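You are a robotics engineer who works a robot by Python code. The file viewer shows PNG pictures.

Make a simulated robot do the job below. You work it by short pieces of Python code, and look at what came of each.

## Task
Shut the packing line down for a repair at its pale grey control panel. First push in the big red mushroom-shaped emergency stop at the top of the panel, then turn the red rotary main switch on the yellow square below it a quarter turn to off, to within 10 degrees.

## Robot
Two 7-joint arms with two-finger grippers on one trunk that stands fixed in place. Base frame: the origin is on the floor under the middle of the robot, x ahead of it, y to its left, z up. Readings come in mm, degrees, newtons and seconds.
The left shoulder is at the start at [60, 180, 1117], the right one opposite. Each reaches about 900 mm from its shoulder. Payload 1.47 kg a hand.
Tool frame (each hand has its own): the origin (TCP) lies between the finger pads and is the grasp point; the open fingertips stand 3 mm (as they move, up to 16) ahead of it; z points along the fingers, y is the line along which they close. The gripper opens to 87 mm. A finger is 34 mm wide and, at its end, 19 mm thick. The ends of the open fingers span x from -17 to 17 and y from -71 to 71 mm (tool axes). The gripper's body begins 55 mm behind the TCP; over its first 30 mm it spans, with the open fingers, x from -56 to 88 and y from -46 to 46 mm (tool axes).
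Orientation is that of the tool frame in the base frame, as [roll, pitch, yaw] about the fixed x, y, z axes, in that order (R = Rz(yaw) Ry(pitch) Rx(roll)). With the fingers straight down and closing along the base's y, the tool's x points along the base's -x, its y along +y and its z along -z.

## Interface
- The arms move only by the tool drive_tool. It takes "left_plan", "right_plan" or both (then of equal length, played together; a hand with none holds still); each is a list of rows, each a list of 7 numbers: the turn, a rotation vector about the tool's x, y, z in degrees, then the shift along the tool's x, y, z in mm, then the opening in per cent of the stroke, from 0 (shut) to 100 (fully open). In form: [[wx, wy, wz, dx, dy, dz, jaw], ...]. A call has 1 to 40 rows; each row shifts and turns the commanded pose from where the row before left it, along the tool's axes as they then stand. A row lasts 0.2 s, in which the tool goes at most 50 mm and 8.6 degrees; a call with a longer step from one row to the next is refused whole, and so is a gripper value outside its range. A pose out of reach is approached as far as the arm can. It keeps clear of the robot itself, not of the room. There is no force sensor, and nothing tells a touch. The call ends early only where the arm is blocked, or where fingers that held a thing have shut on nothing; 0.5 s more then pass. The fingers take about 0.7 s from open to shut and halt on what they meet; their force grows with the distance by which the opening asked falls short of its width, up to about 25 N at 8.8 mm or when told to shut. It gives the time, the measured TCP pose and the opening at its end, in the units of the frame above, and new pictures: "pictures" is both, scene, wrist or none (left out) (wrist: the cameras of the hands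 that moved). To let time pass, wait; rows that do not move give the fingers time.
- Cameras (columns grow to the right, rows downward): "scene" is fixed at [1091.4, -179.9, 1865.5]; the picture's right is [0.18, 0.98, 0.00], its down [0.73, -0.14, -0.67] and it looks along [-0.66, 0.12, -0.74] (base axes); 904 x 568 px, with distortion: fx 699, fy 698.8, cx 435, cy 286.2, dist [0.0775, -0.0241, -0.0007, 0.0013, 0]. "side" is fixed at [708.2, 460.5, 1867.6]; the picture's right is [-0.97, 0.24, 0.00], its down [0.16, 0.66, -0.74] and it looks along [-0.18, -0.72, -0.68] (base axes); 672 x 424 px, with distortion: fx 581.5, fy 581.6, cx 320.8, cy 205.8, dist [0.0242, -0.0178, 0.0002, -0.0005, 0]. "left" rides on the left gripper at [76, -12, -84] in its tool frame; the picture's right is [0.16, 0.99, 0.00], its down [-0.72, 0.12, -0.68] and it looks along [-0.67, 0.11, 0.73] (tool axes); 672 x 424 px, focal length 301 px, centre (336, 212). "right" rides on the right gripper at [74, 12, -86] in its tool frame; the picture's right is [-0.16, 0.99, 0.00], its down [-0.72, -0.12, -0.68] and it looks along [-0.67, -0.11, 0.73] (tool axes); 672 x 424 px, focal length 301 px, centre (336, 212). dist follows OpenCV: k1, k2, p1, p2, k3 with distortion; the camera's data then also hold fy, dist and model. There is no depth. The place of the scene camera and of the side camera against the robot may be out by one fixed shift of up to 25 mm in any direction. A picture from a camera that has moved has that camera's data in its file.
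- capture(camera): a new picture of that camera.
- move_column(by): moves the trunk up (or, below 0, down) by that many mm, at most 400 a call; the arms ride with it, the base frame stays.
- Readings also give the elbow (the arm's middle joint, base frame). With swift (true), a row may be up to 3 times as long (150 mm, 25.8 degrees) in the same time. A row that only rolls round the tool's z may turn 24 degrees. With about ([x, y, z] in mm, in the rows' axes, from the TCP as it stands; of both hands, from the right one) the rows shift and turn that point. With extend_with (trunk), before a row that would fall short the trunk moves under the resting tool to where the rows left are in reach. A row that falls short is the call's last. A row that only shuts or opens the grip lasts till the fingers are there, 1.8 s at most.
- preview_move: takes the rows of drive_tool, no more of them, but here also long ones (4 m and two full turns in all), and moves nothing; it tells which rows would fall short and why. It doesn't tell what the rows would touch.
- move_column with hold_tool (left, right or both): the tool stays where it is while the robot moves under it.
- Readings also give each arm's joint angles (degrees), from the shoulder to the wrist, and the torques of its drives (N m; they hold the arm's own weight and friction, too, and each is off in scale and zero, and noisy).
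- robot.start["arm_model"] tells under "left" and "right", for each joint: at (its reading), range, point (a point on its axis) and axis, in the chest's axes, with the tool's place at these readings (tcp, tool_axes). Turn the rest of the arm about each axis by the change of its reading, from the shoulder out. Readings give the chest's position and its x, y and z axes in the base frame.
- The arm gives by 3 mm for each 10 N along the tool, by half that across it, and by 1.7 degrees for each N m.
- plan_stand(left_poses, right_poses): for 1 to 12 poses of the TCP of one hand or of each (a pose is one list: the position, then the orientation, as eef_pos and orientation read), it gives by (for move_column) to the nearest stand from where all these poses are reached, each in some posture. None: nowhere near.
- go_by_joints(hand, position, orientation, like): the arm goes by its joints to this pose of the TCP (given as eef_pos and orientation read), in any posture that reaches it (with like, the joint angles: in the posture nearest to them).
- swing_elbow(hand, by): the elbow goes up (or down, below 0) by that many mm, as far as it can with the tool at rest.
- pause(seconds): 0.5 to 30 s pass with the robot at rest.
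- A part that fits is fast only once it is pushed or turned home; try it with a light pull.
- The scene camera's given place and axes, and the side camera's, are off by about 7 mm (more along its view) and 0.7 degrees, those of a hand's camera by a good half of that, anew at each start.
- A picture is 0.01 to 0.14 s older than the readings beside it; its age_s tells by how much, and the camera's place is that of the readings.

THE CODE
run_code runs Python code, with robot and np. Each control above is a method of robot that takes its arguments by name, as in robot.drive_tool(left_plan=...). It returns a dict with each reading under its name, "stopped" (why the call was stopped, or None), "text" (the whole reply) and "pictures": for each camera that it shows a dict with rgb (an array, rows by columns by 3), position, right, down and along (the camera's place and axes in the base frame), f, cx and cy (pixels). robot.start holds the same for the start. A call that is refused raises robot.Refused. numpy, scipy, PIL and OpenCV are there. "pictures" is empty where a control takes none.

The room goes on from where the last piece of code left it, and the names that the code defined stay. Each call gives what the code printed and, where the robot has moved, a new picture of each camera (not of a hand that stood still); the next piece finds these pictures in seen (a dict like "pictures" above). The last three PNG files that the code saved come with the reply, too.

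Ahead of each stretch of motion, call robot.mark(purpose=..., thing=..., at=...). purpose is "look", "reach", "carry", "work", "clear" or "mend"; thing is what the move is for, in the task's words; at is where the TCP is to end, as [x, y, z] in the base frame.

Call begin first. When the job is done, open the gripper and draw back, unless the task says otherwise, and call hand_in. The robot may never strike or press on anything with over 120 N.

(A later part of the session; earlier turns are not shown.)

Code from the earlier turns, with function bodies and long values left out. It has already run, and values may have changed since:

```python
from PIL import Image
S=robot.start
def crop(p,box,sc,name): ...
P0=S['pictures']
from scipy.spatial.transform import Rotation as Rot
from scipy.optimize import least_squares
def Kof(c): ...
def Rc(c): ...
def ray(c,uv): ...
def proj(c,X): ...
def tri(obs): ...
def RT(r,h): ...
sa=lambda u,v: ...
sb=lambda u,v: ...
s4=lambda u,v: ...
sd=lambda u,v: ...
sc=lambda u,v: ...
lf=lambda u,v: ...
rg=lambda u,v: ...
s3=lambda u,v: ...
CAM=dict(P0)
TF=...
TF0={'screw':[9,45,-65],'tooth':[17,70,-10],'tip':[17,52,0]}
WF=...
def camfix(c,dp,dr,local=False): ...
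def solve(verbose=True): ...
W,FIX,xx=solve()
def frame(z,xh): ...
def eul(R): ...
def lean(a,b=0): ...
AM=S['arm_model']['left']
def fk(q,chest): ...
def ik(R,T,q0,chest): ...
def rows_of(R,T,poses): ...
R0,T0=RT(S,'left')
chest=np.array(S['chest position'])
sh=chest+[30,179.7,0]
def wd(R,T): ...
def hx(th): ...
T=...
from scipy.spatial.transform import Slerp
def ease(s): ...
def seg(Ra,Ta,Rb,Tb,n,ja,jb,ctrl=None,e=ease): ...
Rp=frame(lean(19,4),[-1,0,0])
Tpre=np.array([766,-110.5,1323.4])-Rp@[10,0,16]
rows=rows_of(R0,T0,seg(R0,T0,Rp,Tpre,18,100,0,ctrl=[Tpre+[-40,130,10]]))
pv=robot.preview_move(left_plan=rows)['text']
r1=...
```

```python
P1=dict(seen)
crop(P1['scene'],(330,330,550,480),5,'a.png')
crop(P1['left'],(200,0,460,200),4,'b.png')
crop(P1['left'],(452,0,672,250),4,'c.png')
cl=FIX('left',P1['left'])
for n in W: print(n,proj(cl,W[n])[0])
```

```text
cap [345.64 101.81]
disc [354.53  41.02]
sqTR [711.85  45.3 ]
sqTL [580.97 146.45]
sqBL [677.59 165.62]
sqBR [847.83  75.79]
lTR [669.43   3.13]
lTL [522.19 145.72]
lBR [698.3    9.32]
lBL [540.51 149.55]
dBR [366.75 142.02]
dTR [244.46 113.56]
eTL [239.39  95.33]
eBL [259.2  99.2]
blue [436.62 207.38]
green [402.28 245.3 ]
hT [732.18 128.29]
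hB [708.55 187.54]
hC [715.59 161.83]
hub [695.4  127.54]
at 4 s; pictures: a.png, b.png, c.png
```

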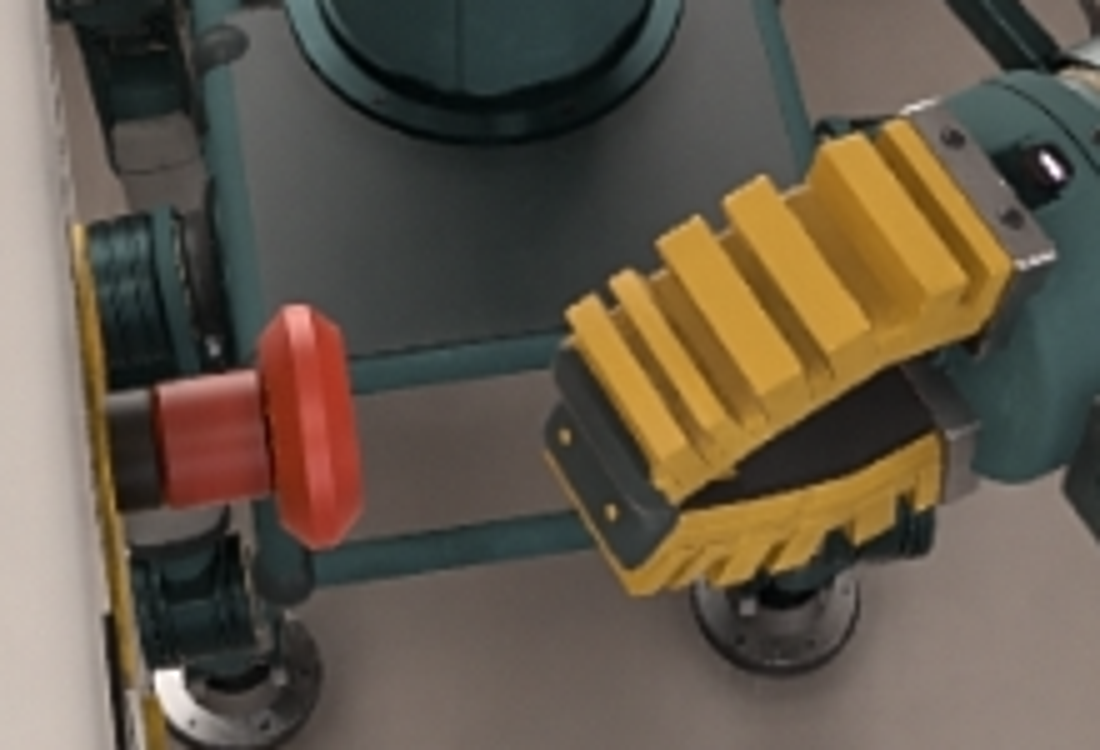

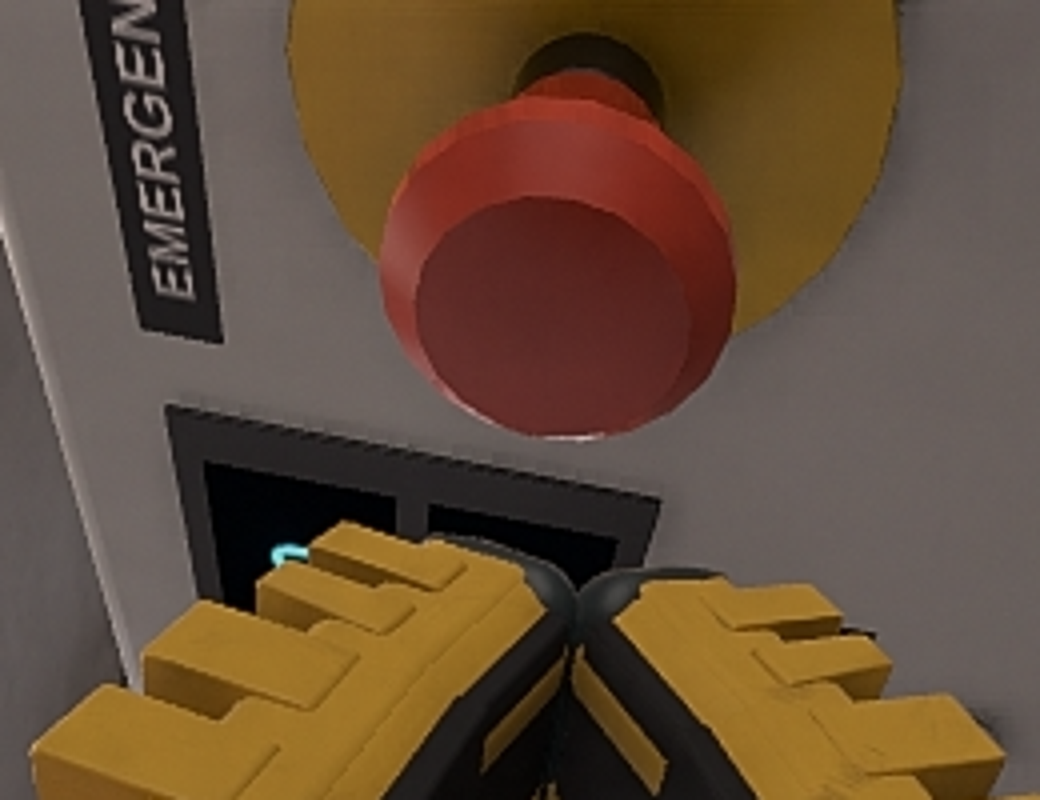

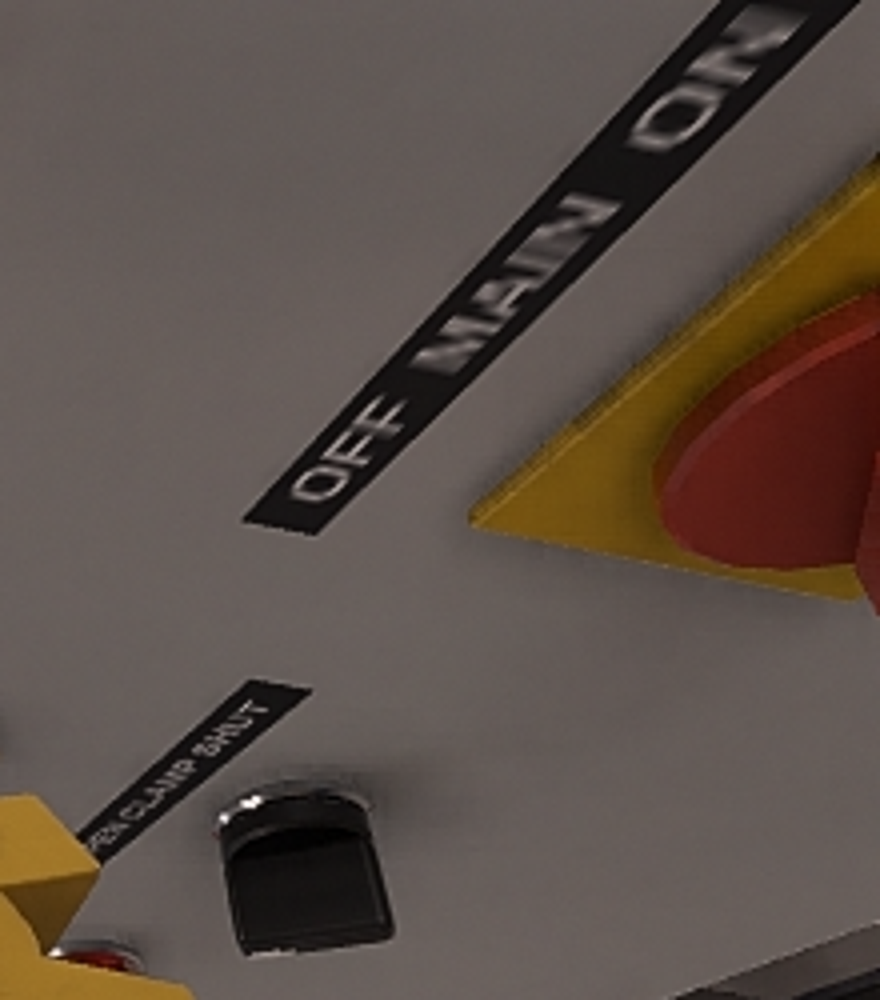

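```python
c1=robot.capture(camera='left');print(c1['text'])
for c in (P1['left'],c1['pictures']['left']): print({a:b for a,b in c.items() if a!='rgb'})
R1,T1=RT(r1,'left')
print(R1.T@(P1['left']['position']-T1),Rc(P1['left'])@R1)
print(R0.T@(P0['left']['position']-T0),Rc(P0['left'])@R0)
CAM['left1']=P1['left']
lb=lambda u,v:('left1',(200+u/4-.5,v/4-.5)); lc=lambda u,v:('left1',(452+u/4-.5,v/4-.5)); s5=lambda u,v:('scene',(330+u/5-.5,330+v/5-.5))
WF['cap'][1].append(lb(553,316));WF['eTL'][1].append(lb(140,330));WF['eBL'][1].append(lb(223,344));WF['dTR'][1].append(lb(164,406))
WF['dBR']=(1,[sd(106,500),lb(662,499)])
WF['lTL'][1].append(lc(241,521));WF['lBL'][1].append(lc(316,536));WF['sqTL'][1].append(lc(470,523))
TF+=[('screw',r1,'left',1,-1,s5(952,137)),('screw',r1,'left',-1,-1,s5(1011,218))]
W,FIX,xx=solve()
```

```text
taken
{'position': array([ 671.7,  -38.8, 1328.8]), 'right': array([-0.15, -0.12, -0.98]), 'down': array([ 0.46,  0.87, -0.18]), 'along': array([ 0.87, -0.48, -0.07]), 'f': 300.8, 'cx': 336.0, 'cy': 212.0, 'age_s': 0.045}
{'position': array([ 671.7,  -38.8, 1328.8]), 'right': array([-0.15, -0.12, -0.98]), 'down': array([ 0.46,  0.87, -0.18]), 'along': array([ 0.87, -0.48, -0.07]), 'f': 300.8, 'cx': 336.0, 'cy': 212.0, 'age_s': 0.045}
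[ 76.63 -10.29 -82.85] [[ 0.16  0.99  0.  ]
 [-0.72  0.12 -0.68]
 [-0.67  0.11  0.73]]
[ 77.22 -13.23 -84.07] [[ 0.16  0.99  0.  ]
 [-0.72  0.12 -0.68]
 [-0.67  0.11  0.73]]
screw left side [-0.27  0.05]
screw left side [-0.34  0.26]
screw right side [-0.03  0.75]
screw right side [0.07 0.71]
screw right scene [-0.66  0.22]
screw right scene [-1.05  0.06]
screw left scene [0.27 0.6 ]
screw left scene [0.4  0.25]
tooth right scene [-0.5   0.47]
tooth right scene [-0.69  1.01]
tooth left scene [ 0.02 -0.53]
tooth left scene [0.52 1.14]
tooth left scene [ 0.76 -0.25]
tooth left side [ 1.22 -0.27]
tooth left side [-0.2   0.14]
tooth right side [ 0.29 -0.82]
tip right scene [0.37 0.06]
tip right scene [ 0.35 -0.01]
tip left scene [ 0.05 -0.23]
tip left scene [0.12 0.07]
screw left scene [ 0.73 -1.48]
screw left scene [ 0.62 -1.91]
cap [ 767.41 -144.67 1327.58] h 43.6 [ 0.41  0.18 -0.88 -0.18  0.07 -1.02 -0.36  0.4 ]
disc [ 766.71 -187.75 1328.43] h 0.5 [ 0.91 -0.66  0.29  0.23  0.5   0.3 ]
sqTR [ 734.31 -186.09 1170.88] h 2.0 [-0.18 -0.07  0.18 -0.09 -0.1  -0.11]
sqTL [ 803.2  -186.34 1170.69] h 2.0 [-0.19 -0.15 -0.05  0.29  0.16 -0.01]
sqBL [ 802.98 -186.36 1102.15] h 2.0 [ 0.67 -0.66  0.33  0.44]
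sqBR [ 734.09 -186.09 1102.15] h 2.0 [-0. -0.]
lTR [ 724.03 -187.94 1203.42] h 0.1 [-0.22 -0.25  0.03 -0.26]
lTL [ 813.46 -188.27 1203.43] h 0.2 [-0.15 -0.17 -0.59  0.35  0.28  0.16]
lBR [ 723.85 -187.97 1190.39] h 0.1 [-0.16 -0.18  0.03 -0.18]
lBL [ 813.66 -188.4  1189.61] h 0.0 [ 0.03 -0.08 -0.33  0.19  0.13  0.16]
dBR [ 833.2  -187.73 1302.38] h 0.8 [ 0.39 -0.1  -0.06  0.27]
dTR [ 832.72 -187.53 1391.35] h 1.0 [-0.25  0.28  0.33  0.25  0.   -0.41]
eTL [ 818.05 -188.11 1393.38] h 0.3 [-0.48  0.16 -0.08  0.02  0.09 -0.29]
eBL [ 818.08 -188.44 1380.09] h -0.0 [-0.4  -0.11  0.15 -0.51 -0.2  -0.13]
blue [ 893.5  -179.79 1226.52] h 9.0 [ 0.04  0.2  -0.17  0.11]
green [ 984.54 -180.34 1225.76] h 8.8 [ 0.08  0.48 -0.45  0.27]
hT [ 749.52 -154.52 1156.43] h 33.6 [ 0.16 -0.17  0.09  0.12]
hB [ 787.13 -155.4  1117.07] h 32.9 [-0.35  0.35 -0.2  -0.25]
hC [ 768.61 -154.75 1137.84] h 33.5 [-0.49 -0.03  0.15 -0.23 -0.31 -0.29]
hub [ 768.65 -178.42 1137.26] h 9.8 [ 0.19  0.46 -0.69  0.02  0.9   0.31]
shift [-8.08  9.36 -5.18] 
 [[-0.81 -2.32  4.75  1.44  0.21  1.34]
 [-0.47  4.19 -6.41  0.04  0.19  0.09]
 [-1.49 13.41 -1.97 -0.1  -0.13 -0.73]
 [ 3.41  0.06 -0.47  0.01 -0.47  0.04]] plane [  -0.23 -188.22] [0.64 0.98] 
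tool [  9.32  36.67 -64.48  16.96  73.89  -8.03  13.8   60.1    6.19] cap sd [0.92 0.98 1.06]
at 4 s; pictures: none, as the robot has not moved
```

```python
def tiles(items,sc,name,hw=30):
    ims=[]
    for p,(u,v) in items:
        im=Image.fromarray(p['rgb']).crop((u-hw,v-hw,u+hw,v+hw)).resize((2*hw*sc,2*hw*sc),Image.BICUBIC);ims.append(np.array(im))
    Image.fromarray(np.hstack(ims)).save(name)
crop(P0['left'],(80,110,300,350),4,'a.png')
crop(P0['left'],(400,150,600,390),4,'b.png')
crop(P1['side'],(120,150,280,330),6,'c.png')
Rk,Tk,_=fk(r1['left_joint angles'],np.array(r1['chest position']));print(Tk,eul(Rk))
```

```text
[ 770.67  -92.48 1321.14] [ -86.16   -1.17 -161.09]
at 4 s; pictures: a.png, b.png, c.png
```

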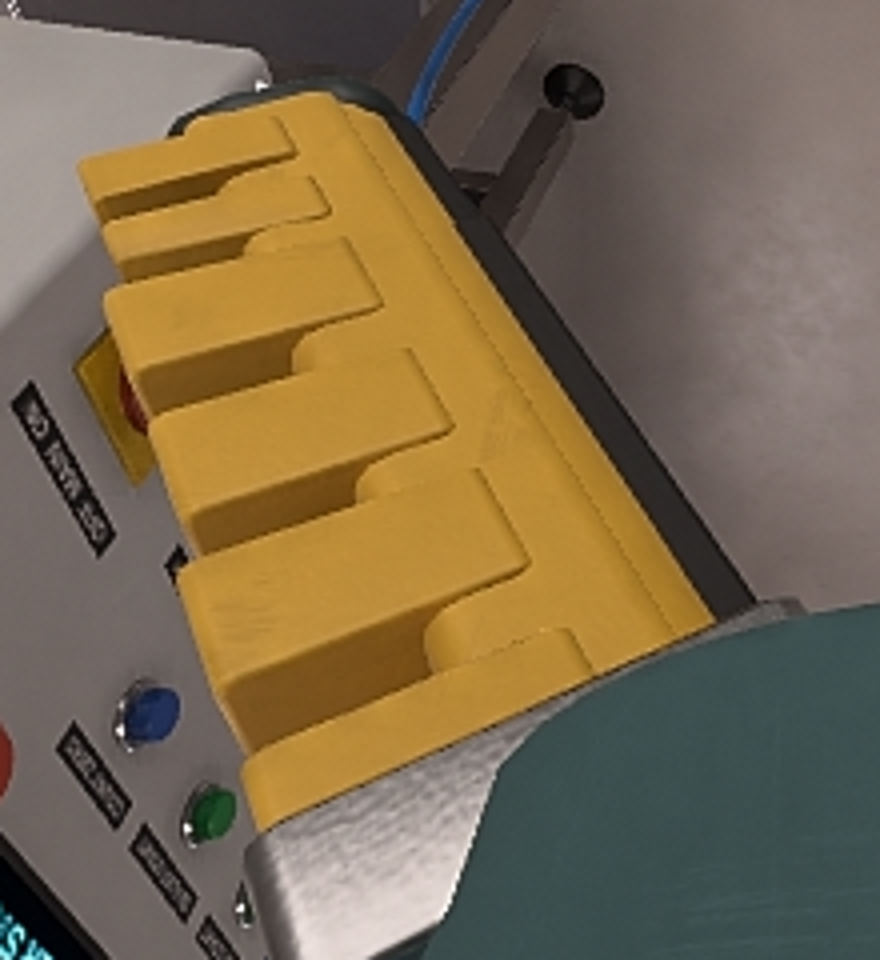

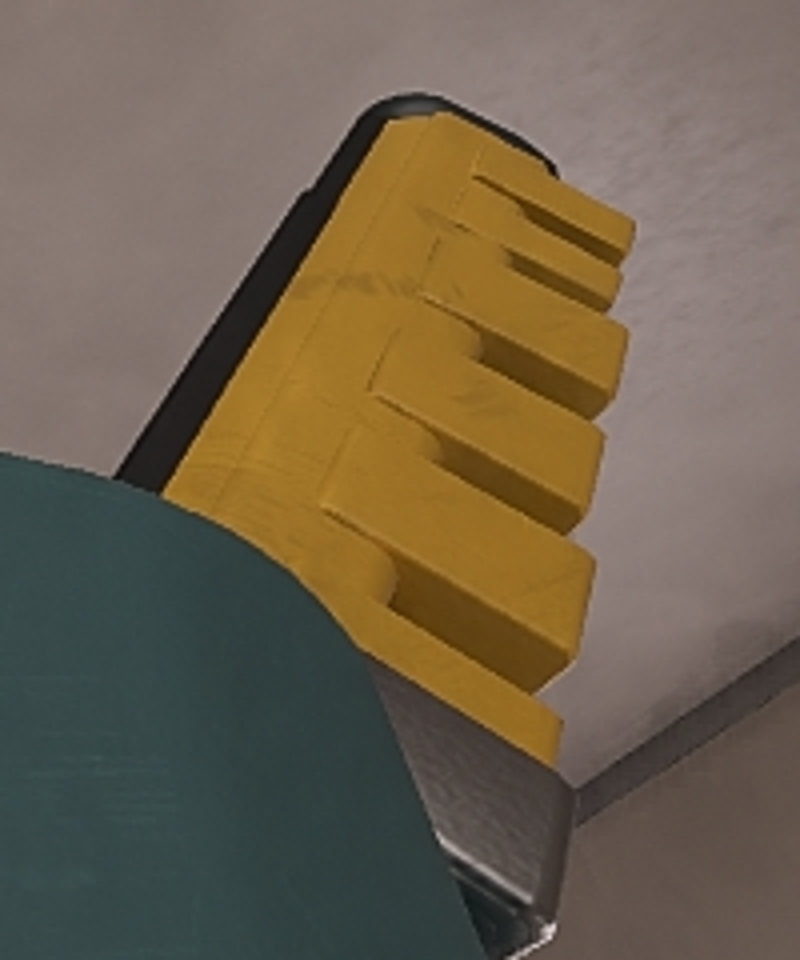

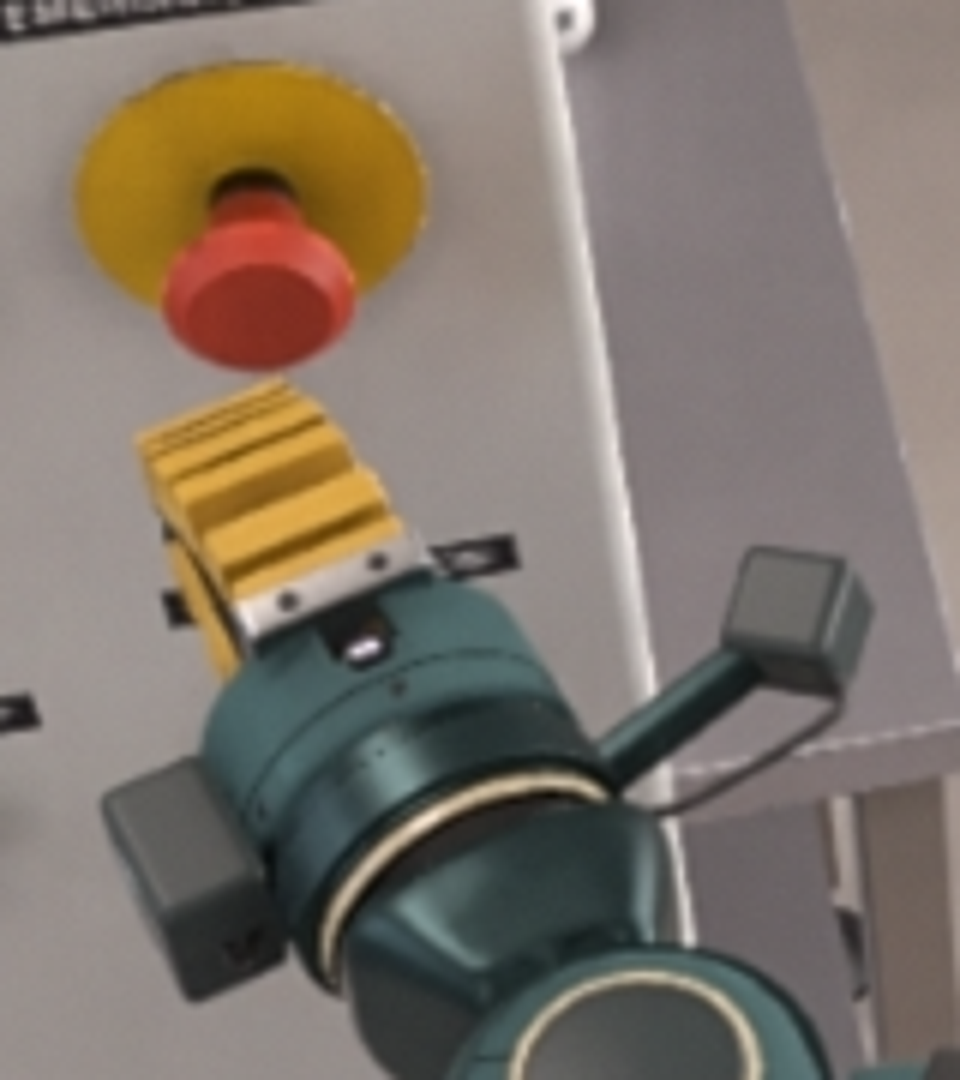

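```python
MOUNT={'left':(np.array([76,-12,-84.]),Rc(P0['left'])@R0),'right':(np.array([74,12,-86.]),Rc(P0['right'])@RT(S,'right')[0])}
POSE={'left':RT(S,'left'),'right':RT(S,'right'),'left1':RT(r1,'left')}
TF2=[(nm,h,sx,sy,o) for nm,rd,h,sx,sy,o in TF[:20]]
l4a=lambda u,v:('left',(80+u/4-.5,110+v/4-.5)); l4b=lambda u,v:('left',(400+u/4-.5,150+v/4-.5)); s6=lambda u,v:('side',(120+u/6-.5,150+v/6-.5))
TF2+=[('tooth','left',1,-1,l4a(78,160)),('tooth','left',1,1,l4b(636,223)),
('t3','left',1,-1,l4a(104,292)),('t3','left',1,1,l4b(629,330)),('t3','left',1,-1,sb(150,260)),('t3','left',-1,-1,sb(208,364)),('t3','left',1,1,s4(804,1164)),('t3','left',-1,1,s4(654,1195)),
('t5','left',1,-1,l4a(178,570)),('t5','left',1,1,l4b(597,560)),('t5','left',1,-1,sb(252,143)),('t5','left',-1,-1,sb(314,240)),
('screwC','left1',1,-1,s5(952,137)),('screwC','left1',-1,-1,s5(1011,218)),('screwC','left1',1,-1,s6(377,561)),('screwC','left1',-1,-1,s6(288,601)),
('toothC','left1',1,-1,s5(566,312)),('toothC','left1',-1,-1,s5(660,470)),('toothC','left1',1,-1,s6(282,377)),('toothC','left1',-1,-1,s6(136,438)),('toothC','left1',1,-1,lb(346,520)),('toothC','left1',1,1,lb(816,585)),('toothC','left1',-1,1,s5(636,597)),
('t3C','left1',1,-1,s5(655,242)),('t3C','left1',-1,-1,s5(757,400)),('t3C','left1',1,-1,lb(204,600)),('t3C','left1',1,1,lb(958,694))]
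TF0.update({'t3':[17,65,-25],'t5':[17,50,-48],'screwC':[9,37,-64],'toothC':[17,20,14],'t3C':[17,30,-3]})
def solve(verbose=True):
    names=list(WF);tn=list(TF0);pn=list(POSE)
    x0=[np.zeros(27),[0,-189]]+[TF0[k] for k in tn]+[W.get(n,[765,-170,1135]) for n in names]+[np.zeros(6*len(pn))]
    x0=np.concatenate(x0);jw=29+3*len(tn);jp=jw+3*len(names)
    def handcam(x,h,R,T):
        i=2+(h=='right');e=x[3+6*i:9+6*i];m,A=MOUNT[h];c=dict(f=300.8,cx=336.,cy=212.,position=T+R@m);c['right'],c['down'],c['along']=A@R.T
        return camfix(c,e[:3],e[3:],True)
    def build(x):
        PS={k:(Rot.from_rotvec(np.radians(x[jp+6*i+3:jp+6*i+6])).as_matrix()@POSE[k][0],POSE[k][1]+x[jp+6*i:jp+6*i+3]) for i,k in enumerate(pn)}
        C={k:camfix(P0[k],x[:3]+x[3+6*i:6+6*i],x[6+6*i:9+6*i]) for i,k in enumerate(['scene','side'])}
        for k in pn: C[k]=handcam(x,'right' if k=='right' else 'left',*PS[k])
        return PS,C
    rob=lambda e:np.sign(e)*np.sqrt(2*4*(np.sqrt(1+e*e/4)-1))
    def res(x,pr=False):
        PS,C=build(x)
        r=[x[:3]/12,x[jp:]/np.tile([1,1,1,.2,.2,.2],len(pn))]
        for i in range(4):
            e=x[3+6*i:9+6*i]; r+= [e[:3]/(6 if i<2 else 3.5),e[3:]/(.6 if i<2 else .4)]
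        a=np.radians(x[27]); n=np.array([-np.sin(a),np.cos(a),0]); p0=np.array([765,x[28],0])
        for nm,h,sx,sy,(c,uv) in TF2:
            j=29+3*tn.index(nm);R,T=PS[h]; e=proj(C[c],T+R@(x[j:j+3]*[sx,sy,1]))[0]-uv; r.append(rob(e/(1. if c[0]=='s' else 1.5)))
            if pr: print(nm,h,c,e)
        for i,nm in enumerate(names):
            X=x[jw+3*i:jw+3*i+3];h,o=WF[nm]
            es=[proj(C[c],X)[0]-uv for c,uv in o]; r+=[rob(e/.7) for e in es]
            if h is not None: r.append([((X-p0)@n-h)/.7])
            if pr: print(nm,X,'h %.1f'%((X-p0)@n),np.concatenate(es))
        return np.concatenate(r)
    s=least_squares(res,x0,diff_step=None,jac='3-point',max_nfev=25);x=s.x
    if verbose: res(x,True)
    sg=np.sqrt(np.diag(np.linalg.pinv(s.jac.T@s.jac)))
    print('cost',s.cost,'shift',x[:3],'\n',x[3:27].reshape(4,6),'plane',x[27:29],sg[27:29],'\ntool',dict(zip(tn,x[29:jw].reshape(-1,3))),'cap sd',sg[jw:jw+3],'\n',x[jp:].reshape(-1,6))
    return {n:x[jw+3*i:jw+3*i+3] for i,n in enumerate(names)},*build(x),(lambda R,T:handcam(x,'left',R,T))
W,PS,C,HC=solve()
```

```text
screw left side [-0.05 -0.05]
screw left side [-0.08  0.22]
screw right side [-0.02  0.2 ]
screw right side [0.11 0.23]
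screw right scene [-0.09 -0.15]
screw right scene [-0.57 -0.05]
screw left scene [-0.22 -0.1 ]
screw left scene [-0.22 -0.18]
tooth right scene [-0.09  0.07]
tooth right scene [-0.4   0.83]
tooth left scene [-0.17 -1.22]
tooth left scene [-0.12  0.4 ]
tooth left scene [ 0.43 -0.39]
tooth left side [ 1.26 -0.17]
tooth left side [-0.35  0.37]
tooth right side [ 0.08 -1.22]
tip right scene [0.54 0.36]
tip right scene [0.75 0.09]
tip left scene [ 0.21 -0.45]
tip left scene [ 0.05 -0.21]
tooth left left [ 0.31 -0.86]
tooth left left [ 0.25 -0.28]
t3 left left [ 0.31 -0.3 ]
t3 left left [0.74 0.76]
t3 left scene [0.24 0.25]
t3 left scene [0.11 0.45]
t3 left side [-0.38  0.11]
t3 left side [-0.18 -0.08]
t5 left left [ 0.34 -0.09]
t5 left left [0.25 0.54]
t5 left scene [ 0.01 -0.14]
t5 left scene [-0.22  0.73]
screwC left1 scene [0.27 0.57]
screwC left1 scene [0.48 0.29]
screwC left1 side [ 0.23 -0.32]
screwC left1 side [ 0.05 -0.52]
toothC left1 scene [0.14 0.55]
toothC left1 scene [ 0.6 -1. ]
toothC left1 side [ 0.17 -0.1 ]
toothC left1 side [-0.4  -0.22]
toothC left1 left1 [-0.1  -0.05]
toothC left1 left1 [-0.96 -0.3 ]
toothC left1 scene [-0.02  0.74]
t3C left1 scene [0.15 0.34]
t3C left1 scene [ 0.47 -0.36]
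t3C left1 left1 [-0.7  -0.75]
t3C left1 left1 [-1.01  0.01]
cap [ 764.5 -147.1 1330. ] h 42.9 [ 0.57  0.43 -1.57 -0.88 -0.56 -0.75 -0.19  1.13]
disc [ 764.19 -189.7  1330.89] h 0.3 [ 0.74 -0.16  0.19  0.03  0.63  0.55]
sqTR [ 730.51 -187.72 1174.86] h 2.1 [-0.15  0.01  0.1  -0.05 -0.19 -0.09]
sqTL [ 799.44 -188.1  1174.4 ] h 2.1 [-0.31 -0.11  0.13  0.14  0.1  -0.14]
sqBL [ 798.49 -188.16 1106.26] h 2.0 [ 0.74 -0.75  0.37  0.5 ]
sqBR [ 729.91 -187.83 1106.43] h 2.0 [ 0. -0.]
lTR [ 720.46 -189.66 1206.93] h 0.1 [-0.18 -0.03 -0.11 -0.16]
lTL [ 809.87 -190.06 1206.78] h 0.2 [-0.24 -0.05 -0.4   0.18  0.19  0.04]
lBR [ 720.22 -189.69 1194.04] h 0.1 [-0.13  0.   -0.1  -0.11]
lBL [ 809.99 -190.18 1193.09] h 0.1 [-0.08  0.   -0.12  0.01  0.04  0.01]
dBR [ 830.14 -189.59 1305.18] h 0.7 [ 0.33  0.09 -0.11  0.2 ]
dTR [ 829.99 -189.36 1394.2 ] h 1.0 [-0.19  0.33  0.3   0.38  0.06 -0.4 ]
eTL [ 815.24 -189.94 1396.18] h 0.3 [-0.31  0.26 -0.19  0.19  0.16 -0.22]
eBL [ 815.25 -190.29 1382.89] h -0.0 [-0.27  0.    0.06 -0.36 -0.17 -0.08]
blue [ 889.54 -181.35 1230.41] h 9.3 [-0.01 -0.04  0.03 -0.02]
green [ 979.91 -181.4  1230.18] h 9.7 [ 0.    0.01 -0.01  0.01]
hT [ 745.73 -156.23 1160.49] h 33.7 [ 0.12 -0.13  0.08  0.1 ]
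hB [ 782.9  -157.26 1121.07] h 32.8 [-0.32  0.32 -0.19 -0.23]
hC [ 764.63 -156.47 1141.93] h 33.5 [-0.5  -0.02  0.21 -0.26 -0.42 -0.3 ]
hub [ 764.6  -180.06 1141.44] h 10.0 [ 0.18  0.45 -0.61  0.01  0.72  0.31]
cost 29.745988370571876 shift [-5.27  6.19 -5.38] 
 [[ 0.6  -3.31  2.65  0.71  0.06  1.05]
 [-1.91  4.86 -4.   -0.09 -0.09  0.26]
 [-0.93  7.04 -3.92  0.2   0.21 -0.44]
 [ 3.1   0.15 -0.46  0.03 -0.41  0.06]] plane [  -0.3  -190.01] [0.6  1.21] 
tool {'screw': array([  9.3 ,  36.67, -70.77]), 'tooth': array([ 16.8 ,  73.81, -14.63]), 'tip': array([14.8 , 60.03, -0.74]), 't3': array([ 17.47,  63.99, -29.63]), 't5': array([ 17.21,  49.41, -50.7 ]), 'screwC': array([  9.44,  39.95, -60.98]), 'toothC': array([16.62, 22.68, 11.93]), 't3C': array([17.33, 32.44, -5.31])} cap sd [1.03 1.19 0.95] 
 [[ 0.3  -0.68 -0.01 -0.1  -0.03 -0.01]
 [-0.4   0.48  0.53 -0.06 -0.03  0.02]
 [ 0.14  0.16 -0.49  0.11  0.03 -0.04]]
at 4 s; pictures: none, as the robot has not moved
```

```python
def tp(y,s=1): 
    return np.array([766+(763-766)*s,y,1323.4+(1330-1323.4)*s])-Rp@[10,0,16]
ps=[(Rp,tp(y,s),0) for y,s in ((-116,.25),(-126,.65),(-136,.95),(-143,1),(-148,1),(-152,1),(-156,1),(-159,1),(-162,1),(-163.5,1))]
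rows=rows_of(Rp,Tpre,ps)
pv=robot.preview_move(left_plan=rows)['text'];print(pv)
def force(r,rref):
    _,T,pts=fk(r['left_joint angles'],np.array(r['chest position']))
    J=np.array([np.cross(a,T-p)/1000 for p,a in pts]);d=np.array(r['left_joint torques'])-rref['left_joint torques']
    return np.linalg.solve(J.T@J+1e-3*np.eye(3),J.T@d),d
if pv.startswith('every'):
    robot.mark(purpose='work',thing='emergency stop',at=[float(v) for v in ps[-1][1]])
    r2=robot.drive_tool(left_plan=rows,pictures='both');print(r2['text']);Rcm,Tcm=ps[-1][:2];print(Tcm,force(r2,r1))
    crop(r2['pictures']['scene'],(330,330,550,480),5,'a.png')
```

```text
every row is in reach
time_s: 6.5
left_eef_pos: [768.6, -136.0, 1331.8]
left_orientation: [-86.1, -1.0, -160.9]
left_width: 0.1
left_joint angles: [-7.4, 64.0, 34.5, 34.9, 41.4, 44.6, 4.6]
left_joint torques: [-16.32, -19.64, 4.8, -3.12, 0.72, 0.17, 0.12]
left_elbow: [393.5, 163.7, 1262.1]
right_eef_pos: [393.6, -244.2, 1440.1]
right_orientation: [-179.9, 0.0, 180.0]
right_width: 87.0
right_joint angles: [-16.2, 1.5, 2.7, 69.8, -20.9, 114.0, 11.2]
right_joint torques: [-3.27, -5.98, 2.54, -6.93, 0.03, 0.01, 0.0]
right_elbow: [103.0, -289.2, 1462.0]
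left joints allow a turn about the tool's z of: [190.0, -170.0]
trunk travel left (down, up): [-117.0, 113.0]
chest position: [29.4, 2.3, 1117.8]
chest axes: [[1.0, 0.0, 0.0003], [0.0, 1.0, -0.0014], [-0.0003, 0.0014, 1.0]]
[ 767.26 -145.16 1328.72] (array([  4.59, -12.52,  -0.63]), array([-6.97,  4.06, -0.44,  2.66, -0.33,  0.34,  0.12]))
at 6 s; pictures: scene, left, side, a.png
```

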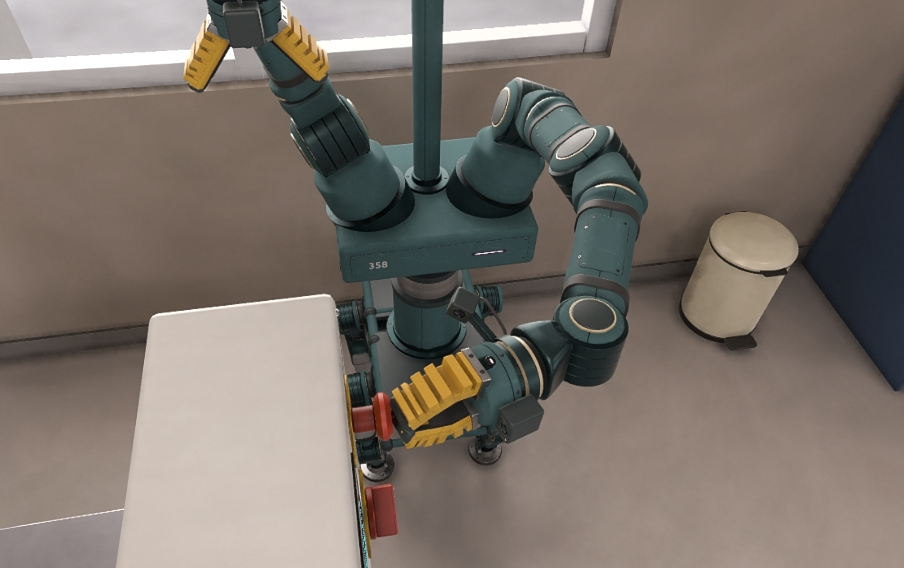

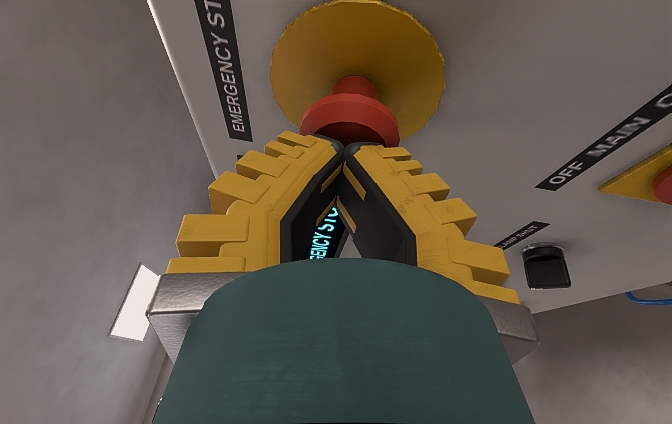

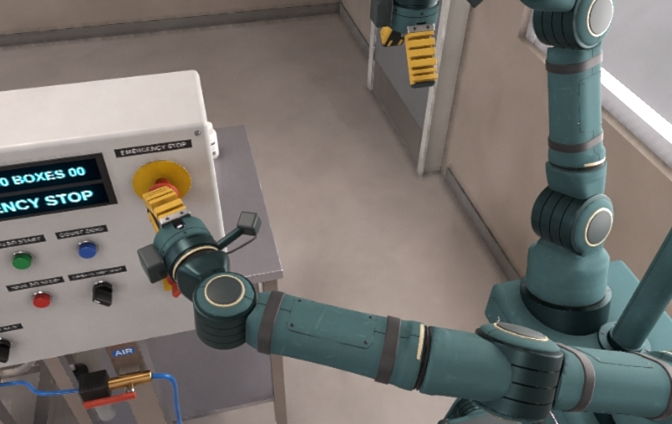

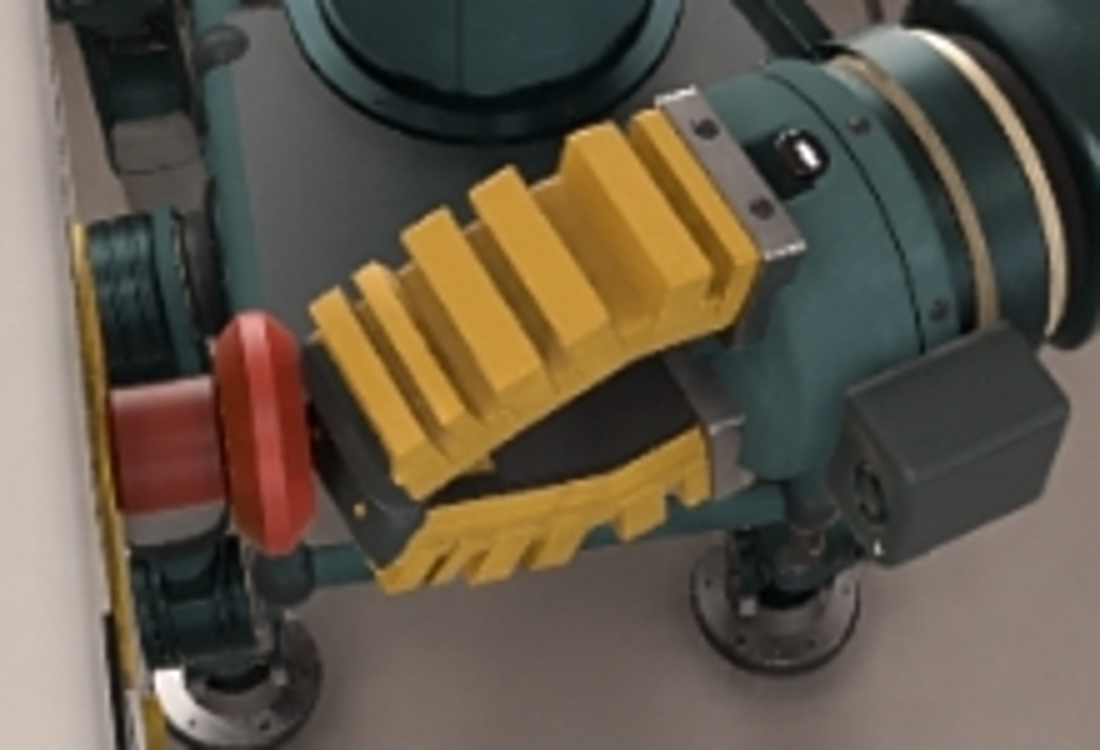

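```python
G=np.array([0,0,11.]);AX=np.array([764.7,0,1140.7])
Rs=frame(lean(8),hx(45));Tps=AX+[0,-132,0]-Rs@G
Ta=Tcm+[0,17,0]
ps=[(Rcm,Tcm+[0,6,0],0),(Rcm,Ta,0)]
n=12;sl=Slerp([0,1],Rot.from_matrix([Rcm,Rs]))
cur=seg(Rcm,Ta,Rs,Tps,n,0,45,ctrl=[Ta+[0,42,0],Tps+[0,25,0]],e=lambda s:s)
ps+=[(sl(ease((i+1)/n)).as_matrix(),p[1],45*min(1,max(0,(i-1)/6))) for i,p in enumerate(cur)]
rows=rows_of(Rcm,Tcm,ps)
print(np.array([p[1] for p in ps]),np.linalg.norm(np.array(rows)[:,:3],axis=1).max(),[round(wd(p[0],p[1])) for p in ps])
pv=robot.preview_move(left_plan=rows)['text'];print(pv)
if pv.startswith('every'):
    robot.mark(purpose='reach',thing='red rotary main switch',at=[float(v) for v in Tps])
    r3=robot.drive_tool(left_plan=rows,pictures='both');print(r3['text']);Rcm,Tcm=ps[-1][:2];print(Tcm,eul(Rcm))
    crop(r3['pictures']['scene'],(330,370,550,568),5,'a.png')
    crop(r3['pictures']['left'],(200,0,500,260),4,'b.png')
```

```text
[[ 767.26 -139.16 1328.72]
 [ 767.26 -128.16 1328.72]
 [ 767.18 -118.72 1325.02]
 [ 766.96 -111.32 1314.79]
 [ 766.62 -105.83 1299.34]
 [ 766.2  -102.11 1279.97]
 [ 765.72 -100.05 1257.99]
 [ 765.21  -99.51 1234.71]
 [ 764.71 -100.37 1211.42]
 [ 764.23 -102.49 1189.45]
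 [ 763.81 -105.76 1170.08]
 [ 763.47 -110.03 1154.63]
 [ 763.25 -115.19 1144.4 ]
 [ 763.17 -121.11 1140.7 ]] 5.667925419444681 [689, 687, 685, 682, 680, 678, 676, 676, 677, 678, 680, 683, 685, 686]
every row is in reach
time_s: 9.7
left_eef_pos: [764.0, -119.1, 1142.4]
left_orientation: [-90.1, -45.2, -172.1]
left_width: 40.5
left_joint angles: [-0.1, 75.4, 30.5, 38.0, 46.3, 58.4, 32.6]
left_joint torques: [-10.5, -24.26, 4.92, -6.33, 1.12, 0.13, 0.01]
left_elbow: [422.0, 180.6, 1180.1]
right_eef_pos: [394.6, -246.3, 1440.7]
right_orientation: [-180.0, 0.0, 180.0]
right_width: 87.0
right_joint angles: [-16.2, 1.5, 2.7, 69.8, -20.9, 114.0, 11.2]
right_joint torques: [-3.22, -6.06, 2.59, -6.78, 0.06, 0.02, -0.02]
right_elbow: [104.0, -290.2, 1465.0]
left joints allow a turn about the tool's z of: [220.0, -140.0]
trunk travel left (down, up): [-117.0, 113.0]
chest position: [29.7, 0.0, 1117.9]
chest axes: [[1.0, 0.0, 0.0], [0.0, 1.0, -0.0001], [0.0, 0.0001, 1.0]]
[ 763.17 -121.11 1140.7 ] [ -90.    -45.28 -172.  ]
at 10 s; pictures: scene, left, side, a.png, b.png
```

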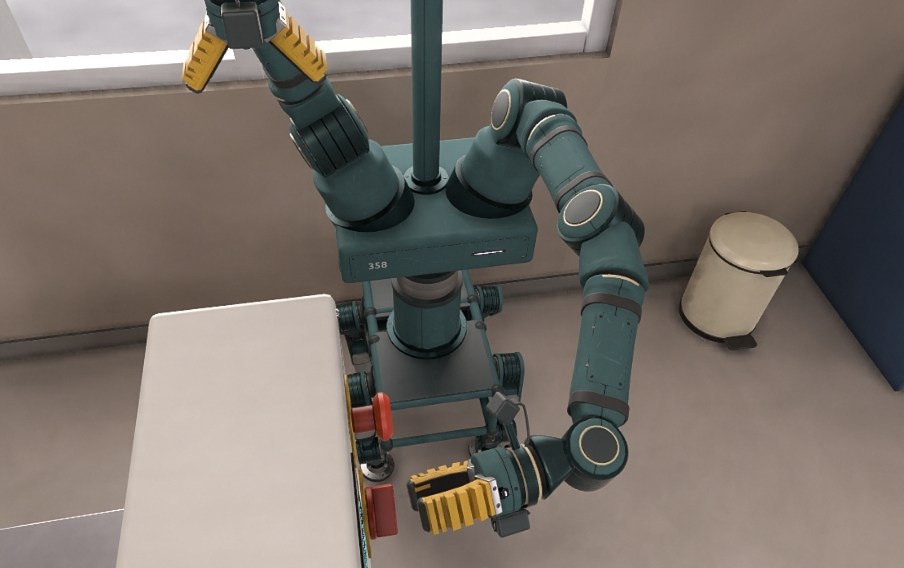

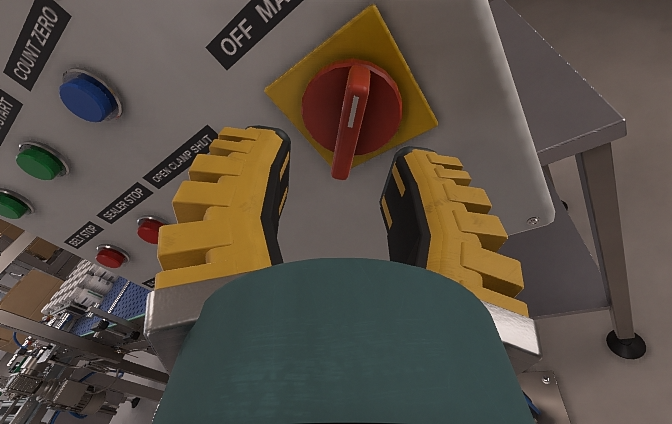

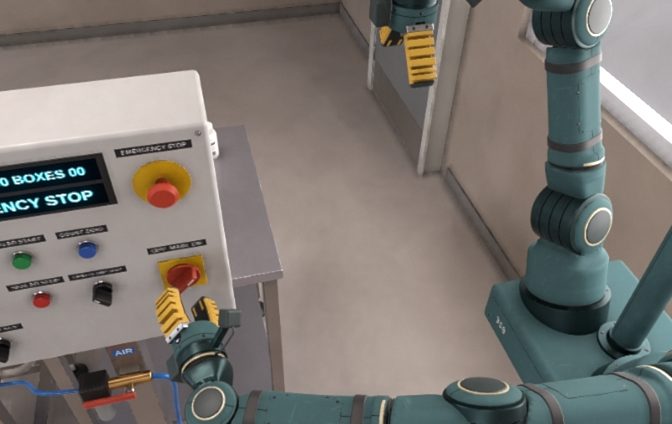

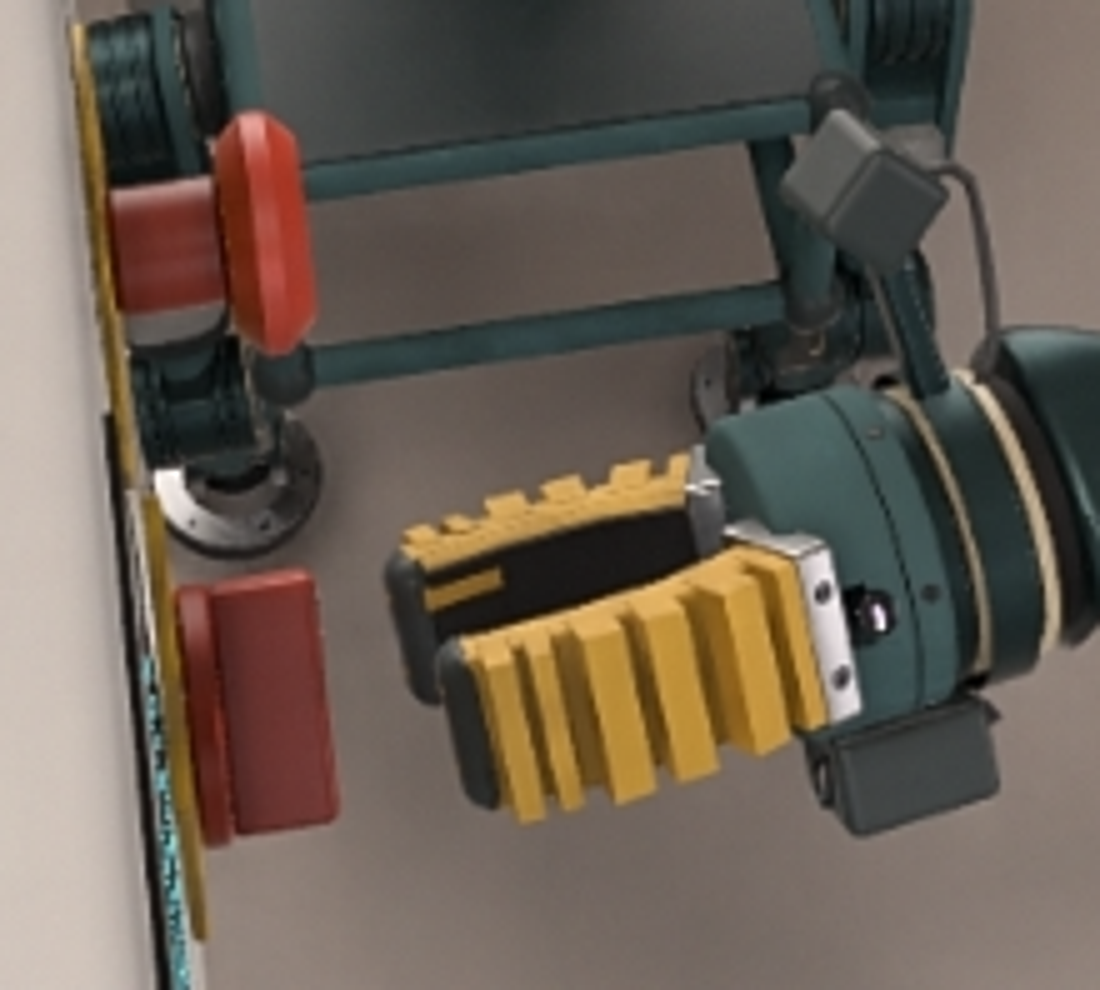

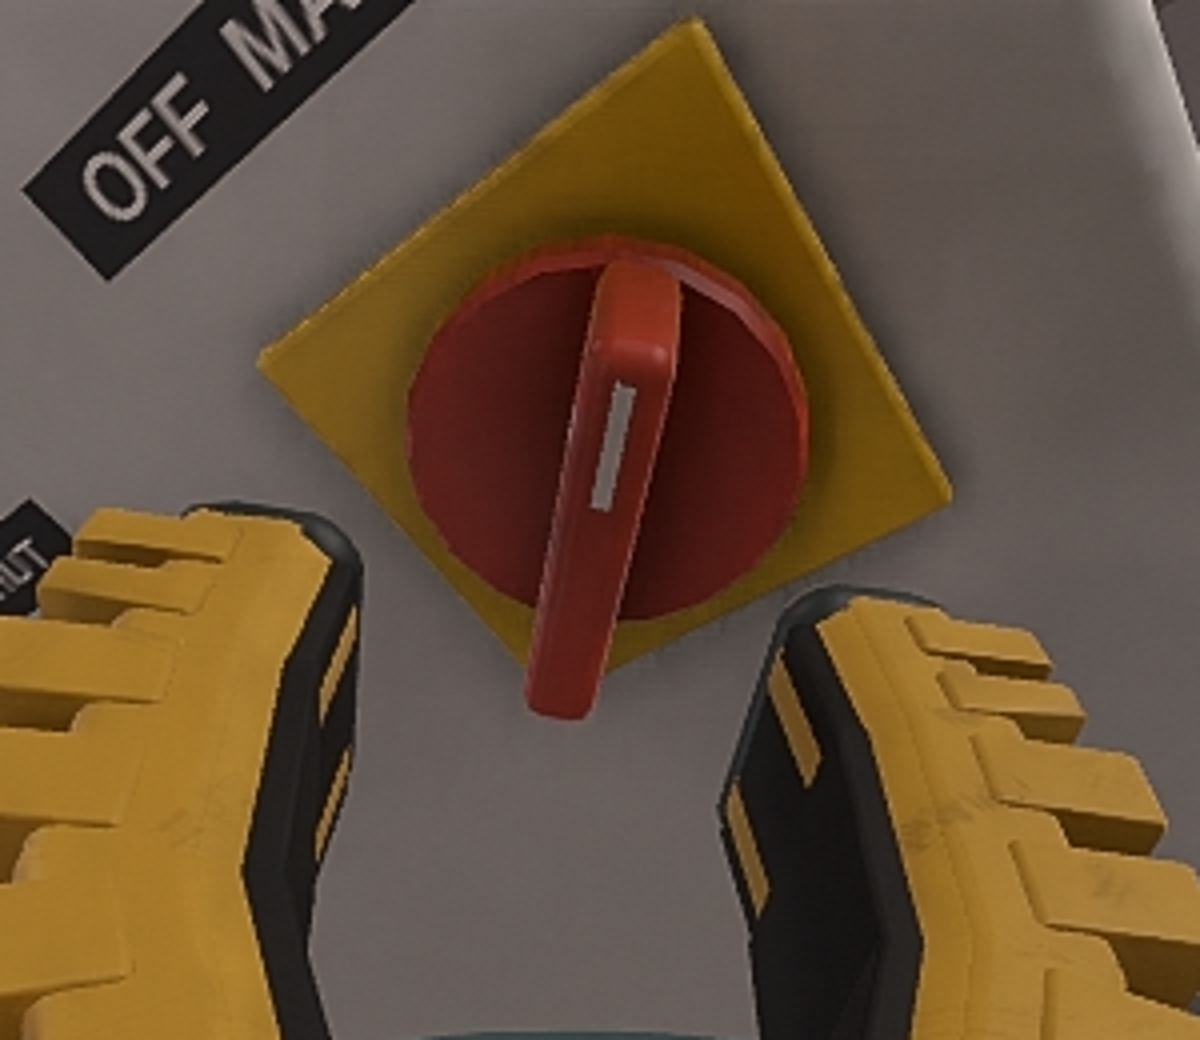

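```python
def onp(c,uv,y):
    o,v=ray(c,uv);return o+v*(y-o[1])/v[1]
b4=lambda u,v:(200+u/4-.5,v/4-.5)
Rk,Tk,_=fk(r3['left_joint angles'],np.array(r3['chest position']));print('fk',Tk,eul(Rk))
for nm,(R,T) in (('read',RT(r3,'left')),('cmd',(Rcm,Tcm))):
    c=HC(R,T)
    q={k:onp(c,b4(*uv),y) for k,uv,y in (('TL',(258,364),-188),('TR',(695,20),-188),('BR',(952,496),-188),('m1',(626,385),-156.5),('m0',(601,509),-156.5),('tail',(558,716),-157),('head',(632,352),-157.5),('hub',(605,443),-180),('w1',(556,520),-158),('w2',(642,530),-158))}
    print(nm,q);d=q['m1']-q['tail'];print('centre',(q['TL']+q['BR'])/2,(q['tail']+q['head'])/2,'angle',np.degrees(np.arctan2(-d[0],d[2])))
POSE['left3']=RT(r3,'left');L3=lambda u,v:('left3',b4(u,v))
WF['sqTL'][1].append(L3(258,364));WF['sqTR'][1].append(L3(695,20));WF['sqBR'][1].append(L3(952,496));WF['lTL'][1].append(L3(22,189));WF['lBL'][1].append(L3(107,282));WF['hub'][1].append(L3(603,456));WF['hT'][1].append(L3(632,352));WF['hB'][1].append(L3(558,716))
W,PS,C,HC=solve(False);print({k:W[k] for k in ('sqTL','sqTR','sqBR','sqBL','hT','hB','hC','hub')},PS['left3'][1])
```

```text
fk [ 763.72 -119.46 1141.48] [ -90.08  -45.32 -171.93]
read {'TL': array([ 799.86, -188.  , 1174.66]), 'TR': array([ 730.84, -188.  , 1174.77]), 'BR': array([ 730.65, -188.  , 1106.52]), 'm1': array([ 749.28, -156.5 , 1156.75]), 'm0': array([ 759.92, -156.5 , 1145.9 ]), 'tail': array([ 783.09, -157.  , 1122.5 ]), 'head': array([ 747.1 , -157.5 , 1159.02]), 'hub': array([ 763.7 , -180.  , 1142.67]), 'w1': array([ 765.88, -158.  , 1146.84]), 'w2': array([ 758.04, -158.  , 1140.27])}
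centre [ 765.26 -188.   1140.59] [ 765.09 -157.25 1140.76] angle 44.63191819857494
cmd {'TL': array([ 798.18, -188.  , 1173.36]), 'TR': array([ 729.95, -188.  , 1173.59]), 'BR': array([ 729.67, -188.  , 1106.31]), 'm1': array([ 747.9 , -156.5 , 1155.89]), 'm0': array([ 758.37, -156.5 , 1145.2 ]), 'tail': array([ 781.15, -157.  , 1122.14]), 'head': array([ 745.77, -157.5 , 1158.13]), 'hub': array([ 762.29, -180.  , 1141.89]), 'w1': array([ 764.25, -158.  , 1146.1 ]), 'w2': array([ 756.52, -158.  , 1139.67])}
centre [ 763.93 -188.   1139.84] [ 763.46 -157.25 1140.13] angle 44.56177606230297
cost 31.26347384830485 shift [-5.52  6.1  -5.  ] 
 [[ 0.45 -3.54  3.07  0.79  0.04  1.04]
 [-1.83  5.07 -4.33 -0.09 -0.06  0.2 ]
 [-0.87  6.78 -3.81  0.25  0.24 -0.42]
 [ 3.01  0.2  -0.44  0.03 -0.4   0.05]] plane [  -0.21 -190.26] [0.58 1.12] 
tool {'screw': array([  9.3 ,  36.7 , -70.55]), 'tooth': array([ 16.81,  73.85, -14.36]), 'tip': array([14.86, 60.05, -0.48]), 't3': array([ 17.49,  64.03, -29.37]), 't5': array([ 17.25,  49.43, -50.46]), 'screwC': array([  9.44,  39.9 , -60.81]), 'toothC': array([16.64, 22.67, 12.14]), 't3C': array([17.36, 32.44, -5.09])} cap sd [0.87 1.13 0.77] 
 [[ 0.38 -0.67 -0.06 -0.1  -0.04 -0.02]
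 [-0.44  0.39  0.51 -0.06 -0.03  0.01]
 [ 0.31  0.11 -0.39  0.1   0.   -0.06]
 [-0.21  0.13 -0.02  0.01  0.04  0.03]]
{'sqTL': array([ 799.89, -188.36, 1174.55]), 'sqTR': array([ 730.77, -188.04, 1174.78]), 'sqBR': array([ 730.51, -188.12, 1106.49]), 'sqBL': array([ 799.04, -188.42, 1106.3 ]), 'hT': array([ 746.46, -156.35, 1159.55]), 'hB': array([ 783.46, -157.72, 1121.88]), 'hC': array([ 765.07, -156.79, 1141.79]), 'hub': array([ 764.98, -180.39, 1141.13])} [ 763.79 -118.97 1142.38]
at 10 s; pictures: none, as the robot has not moved
```

```python
Tcm=np.array([763.8,-119.2,1142.0]);GC=np.array([765,-169.5,1140.6]);Tg=GC-Rs@G
ps=seg(Rs,Tcm,Rs,Tg,6,45,45)+[(Rs,Tg,0)]
rows=rows_of(Rs,Tcm,ps)
pv=robot.preview_move(left_plan=rows)['text'];print(pv)
if pv.startswith('every'):
    robot.mark(purpose='reach',thing='red rotary main switch',at=[float(v) for v in Tg])
    r4=robot.drive_tool(left_plan=rows,pictures='both');print(r4['text']);Rcm,Tcm=ps[-1][:2];print(Tcm,force(r4,r3))
    crop(r4['pictures']['scene'],(330,370,550,568),5,'a.png')
    crop(r4['pictures']['left'],(200,20,500,280),4,'b.png')
```

```text
every row is in reach
time_s: 12.1
left_eef_pos: [764.5, -157.7, 1139.6]
left_orientation: [-90.2, -45.1, -172.1]
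left_width: 4.8
left_joint angles: [-4.7, 79.3, 29.9, 31.4, 45.8, 57.9, 34.8]
left_joint torques: [-13.08, -24.98, 4.8, -5.61, 1.46, -0.19, 0.03]
left_elbow: [423.3, 147.7, 1169.6]
right_eef_pos: [393.4, -244.7, 1440.8]
right_orientation: [-180.0, 0.0, 180.0]
right_width: 87.0
right_joint angles: [-16.2, 1.5, 2.7, 69.8, -20.9, 114.1, 11.2]
right_joint torques: [-3.43, -5.83, 2.72, -7.01, 0.02, 0.02, -0.01]
right_elbow: [104.0, -290.2, 1465.0]
left joints allow a turn about the tool's z of: [220.0, -140.0]
trunk travel left (down, up): [-117.0, 113.0]
chest position: [29.5, 0.4, 1117.9]
chest axes: [[1.0, 0.0, 0.0002], [0.0, 1.0, -0.0005], [-0.0002, 0.0005, 1.0]]
[ 763.47 -158.61 1140.6 ] (array([ 0.77, -3.44,  1.4 ]), array([-2.58, -0.72, -0.12,  0.72,  0.34, -0.32,  0.02]))
at 12 s; pictures: scene, left, side, a.png, b.png
```

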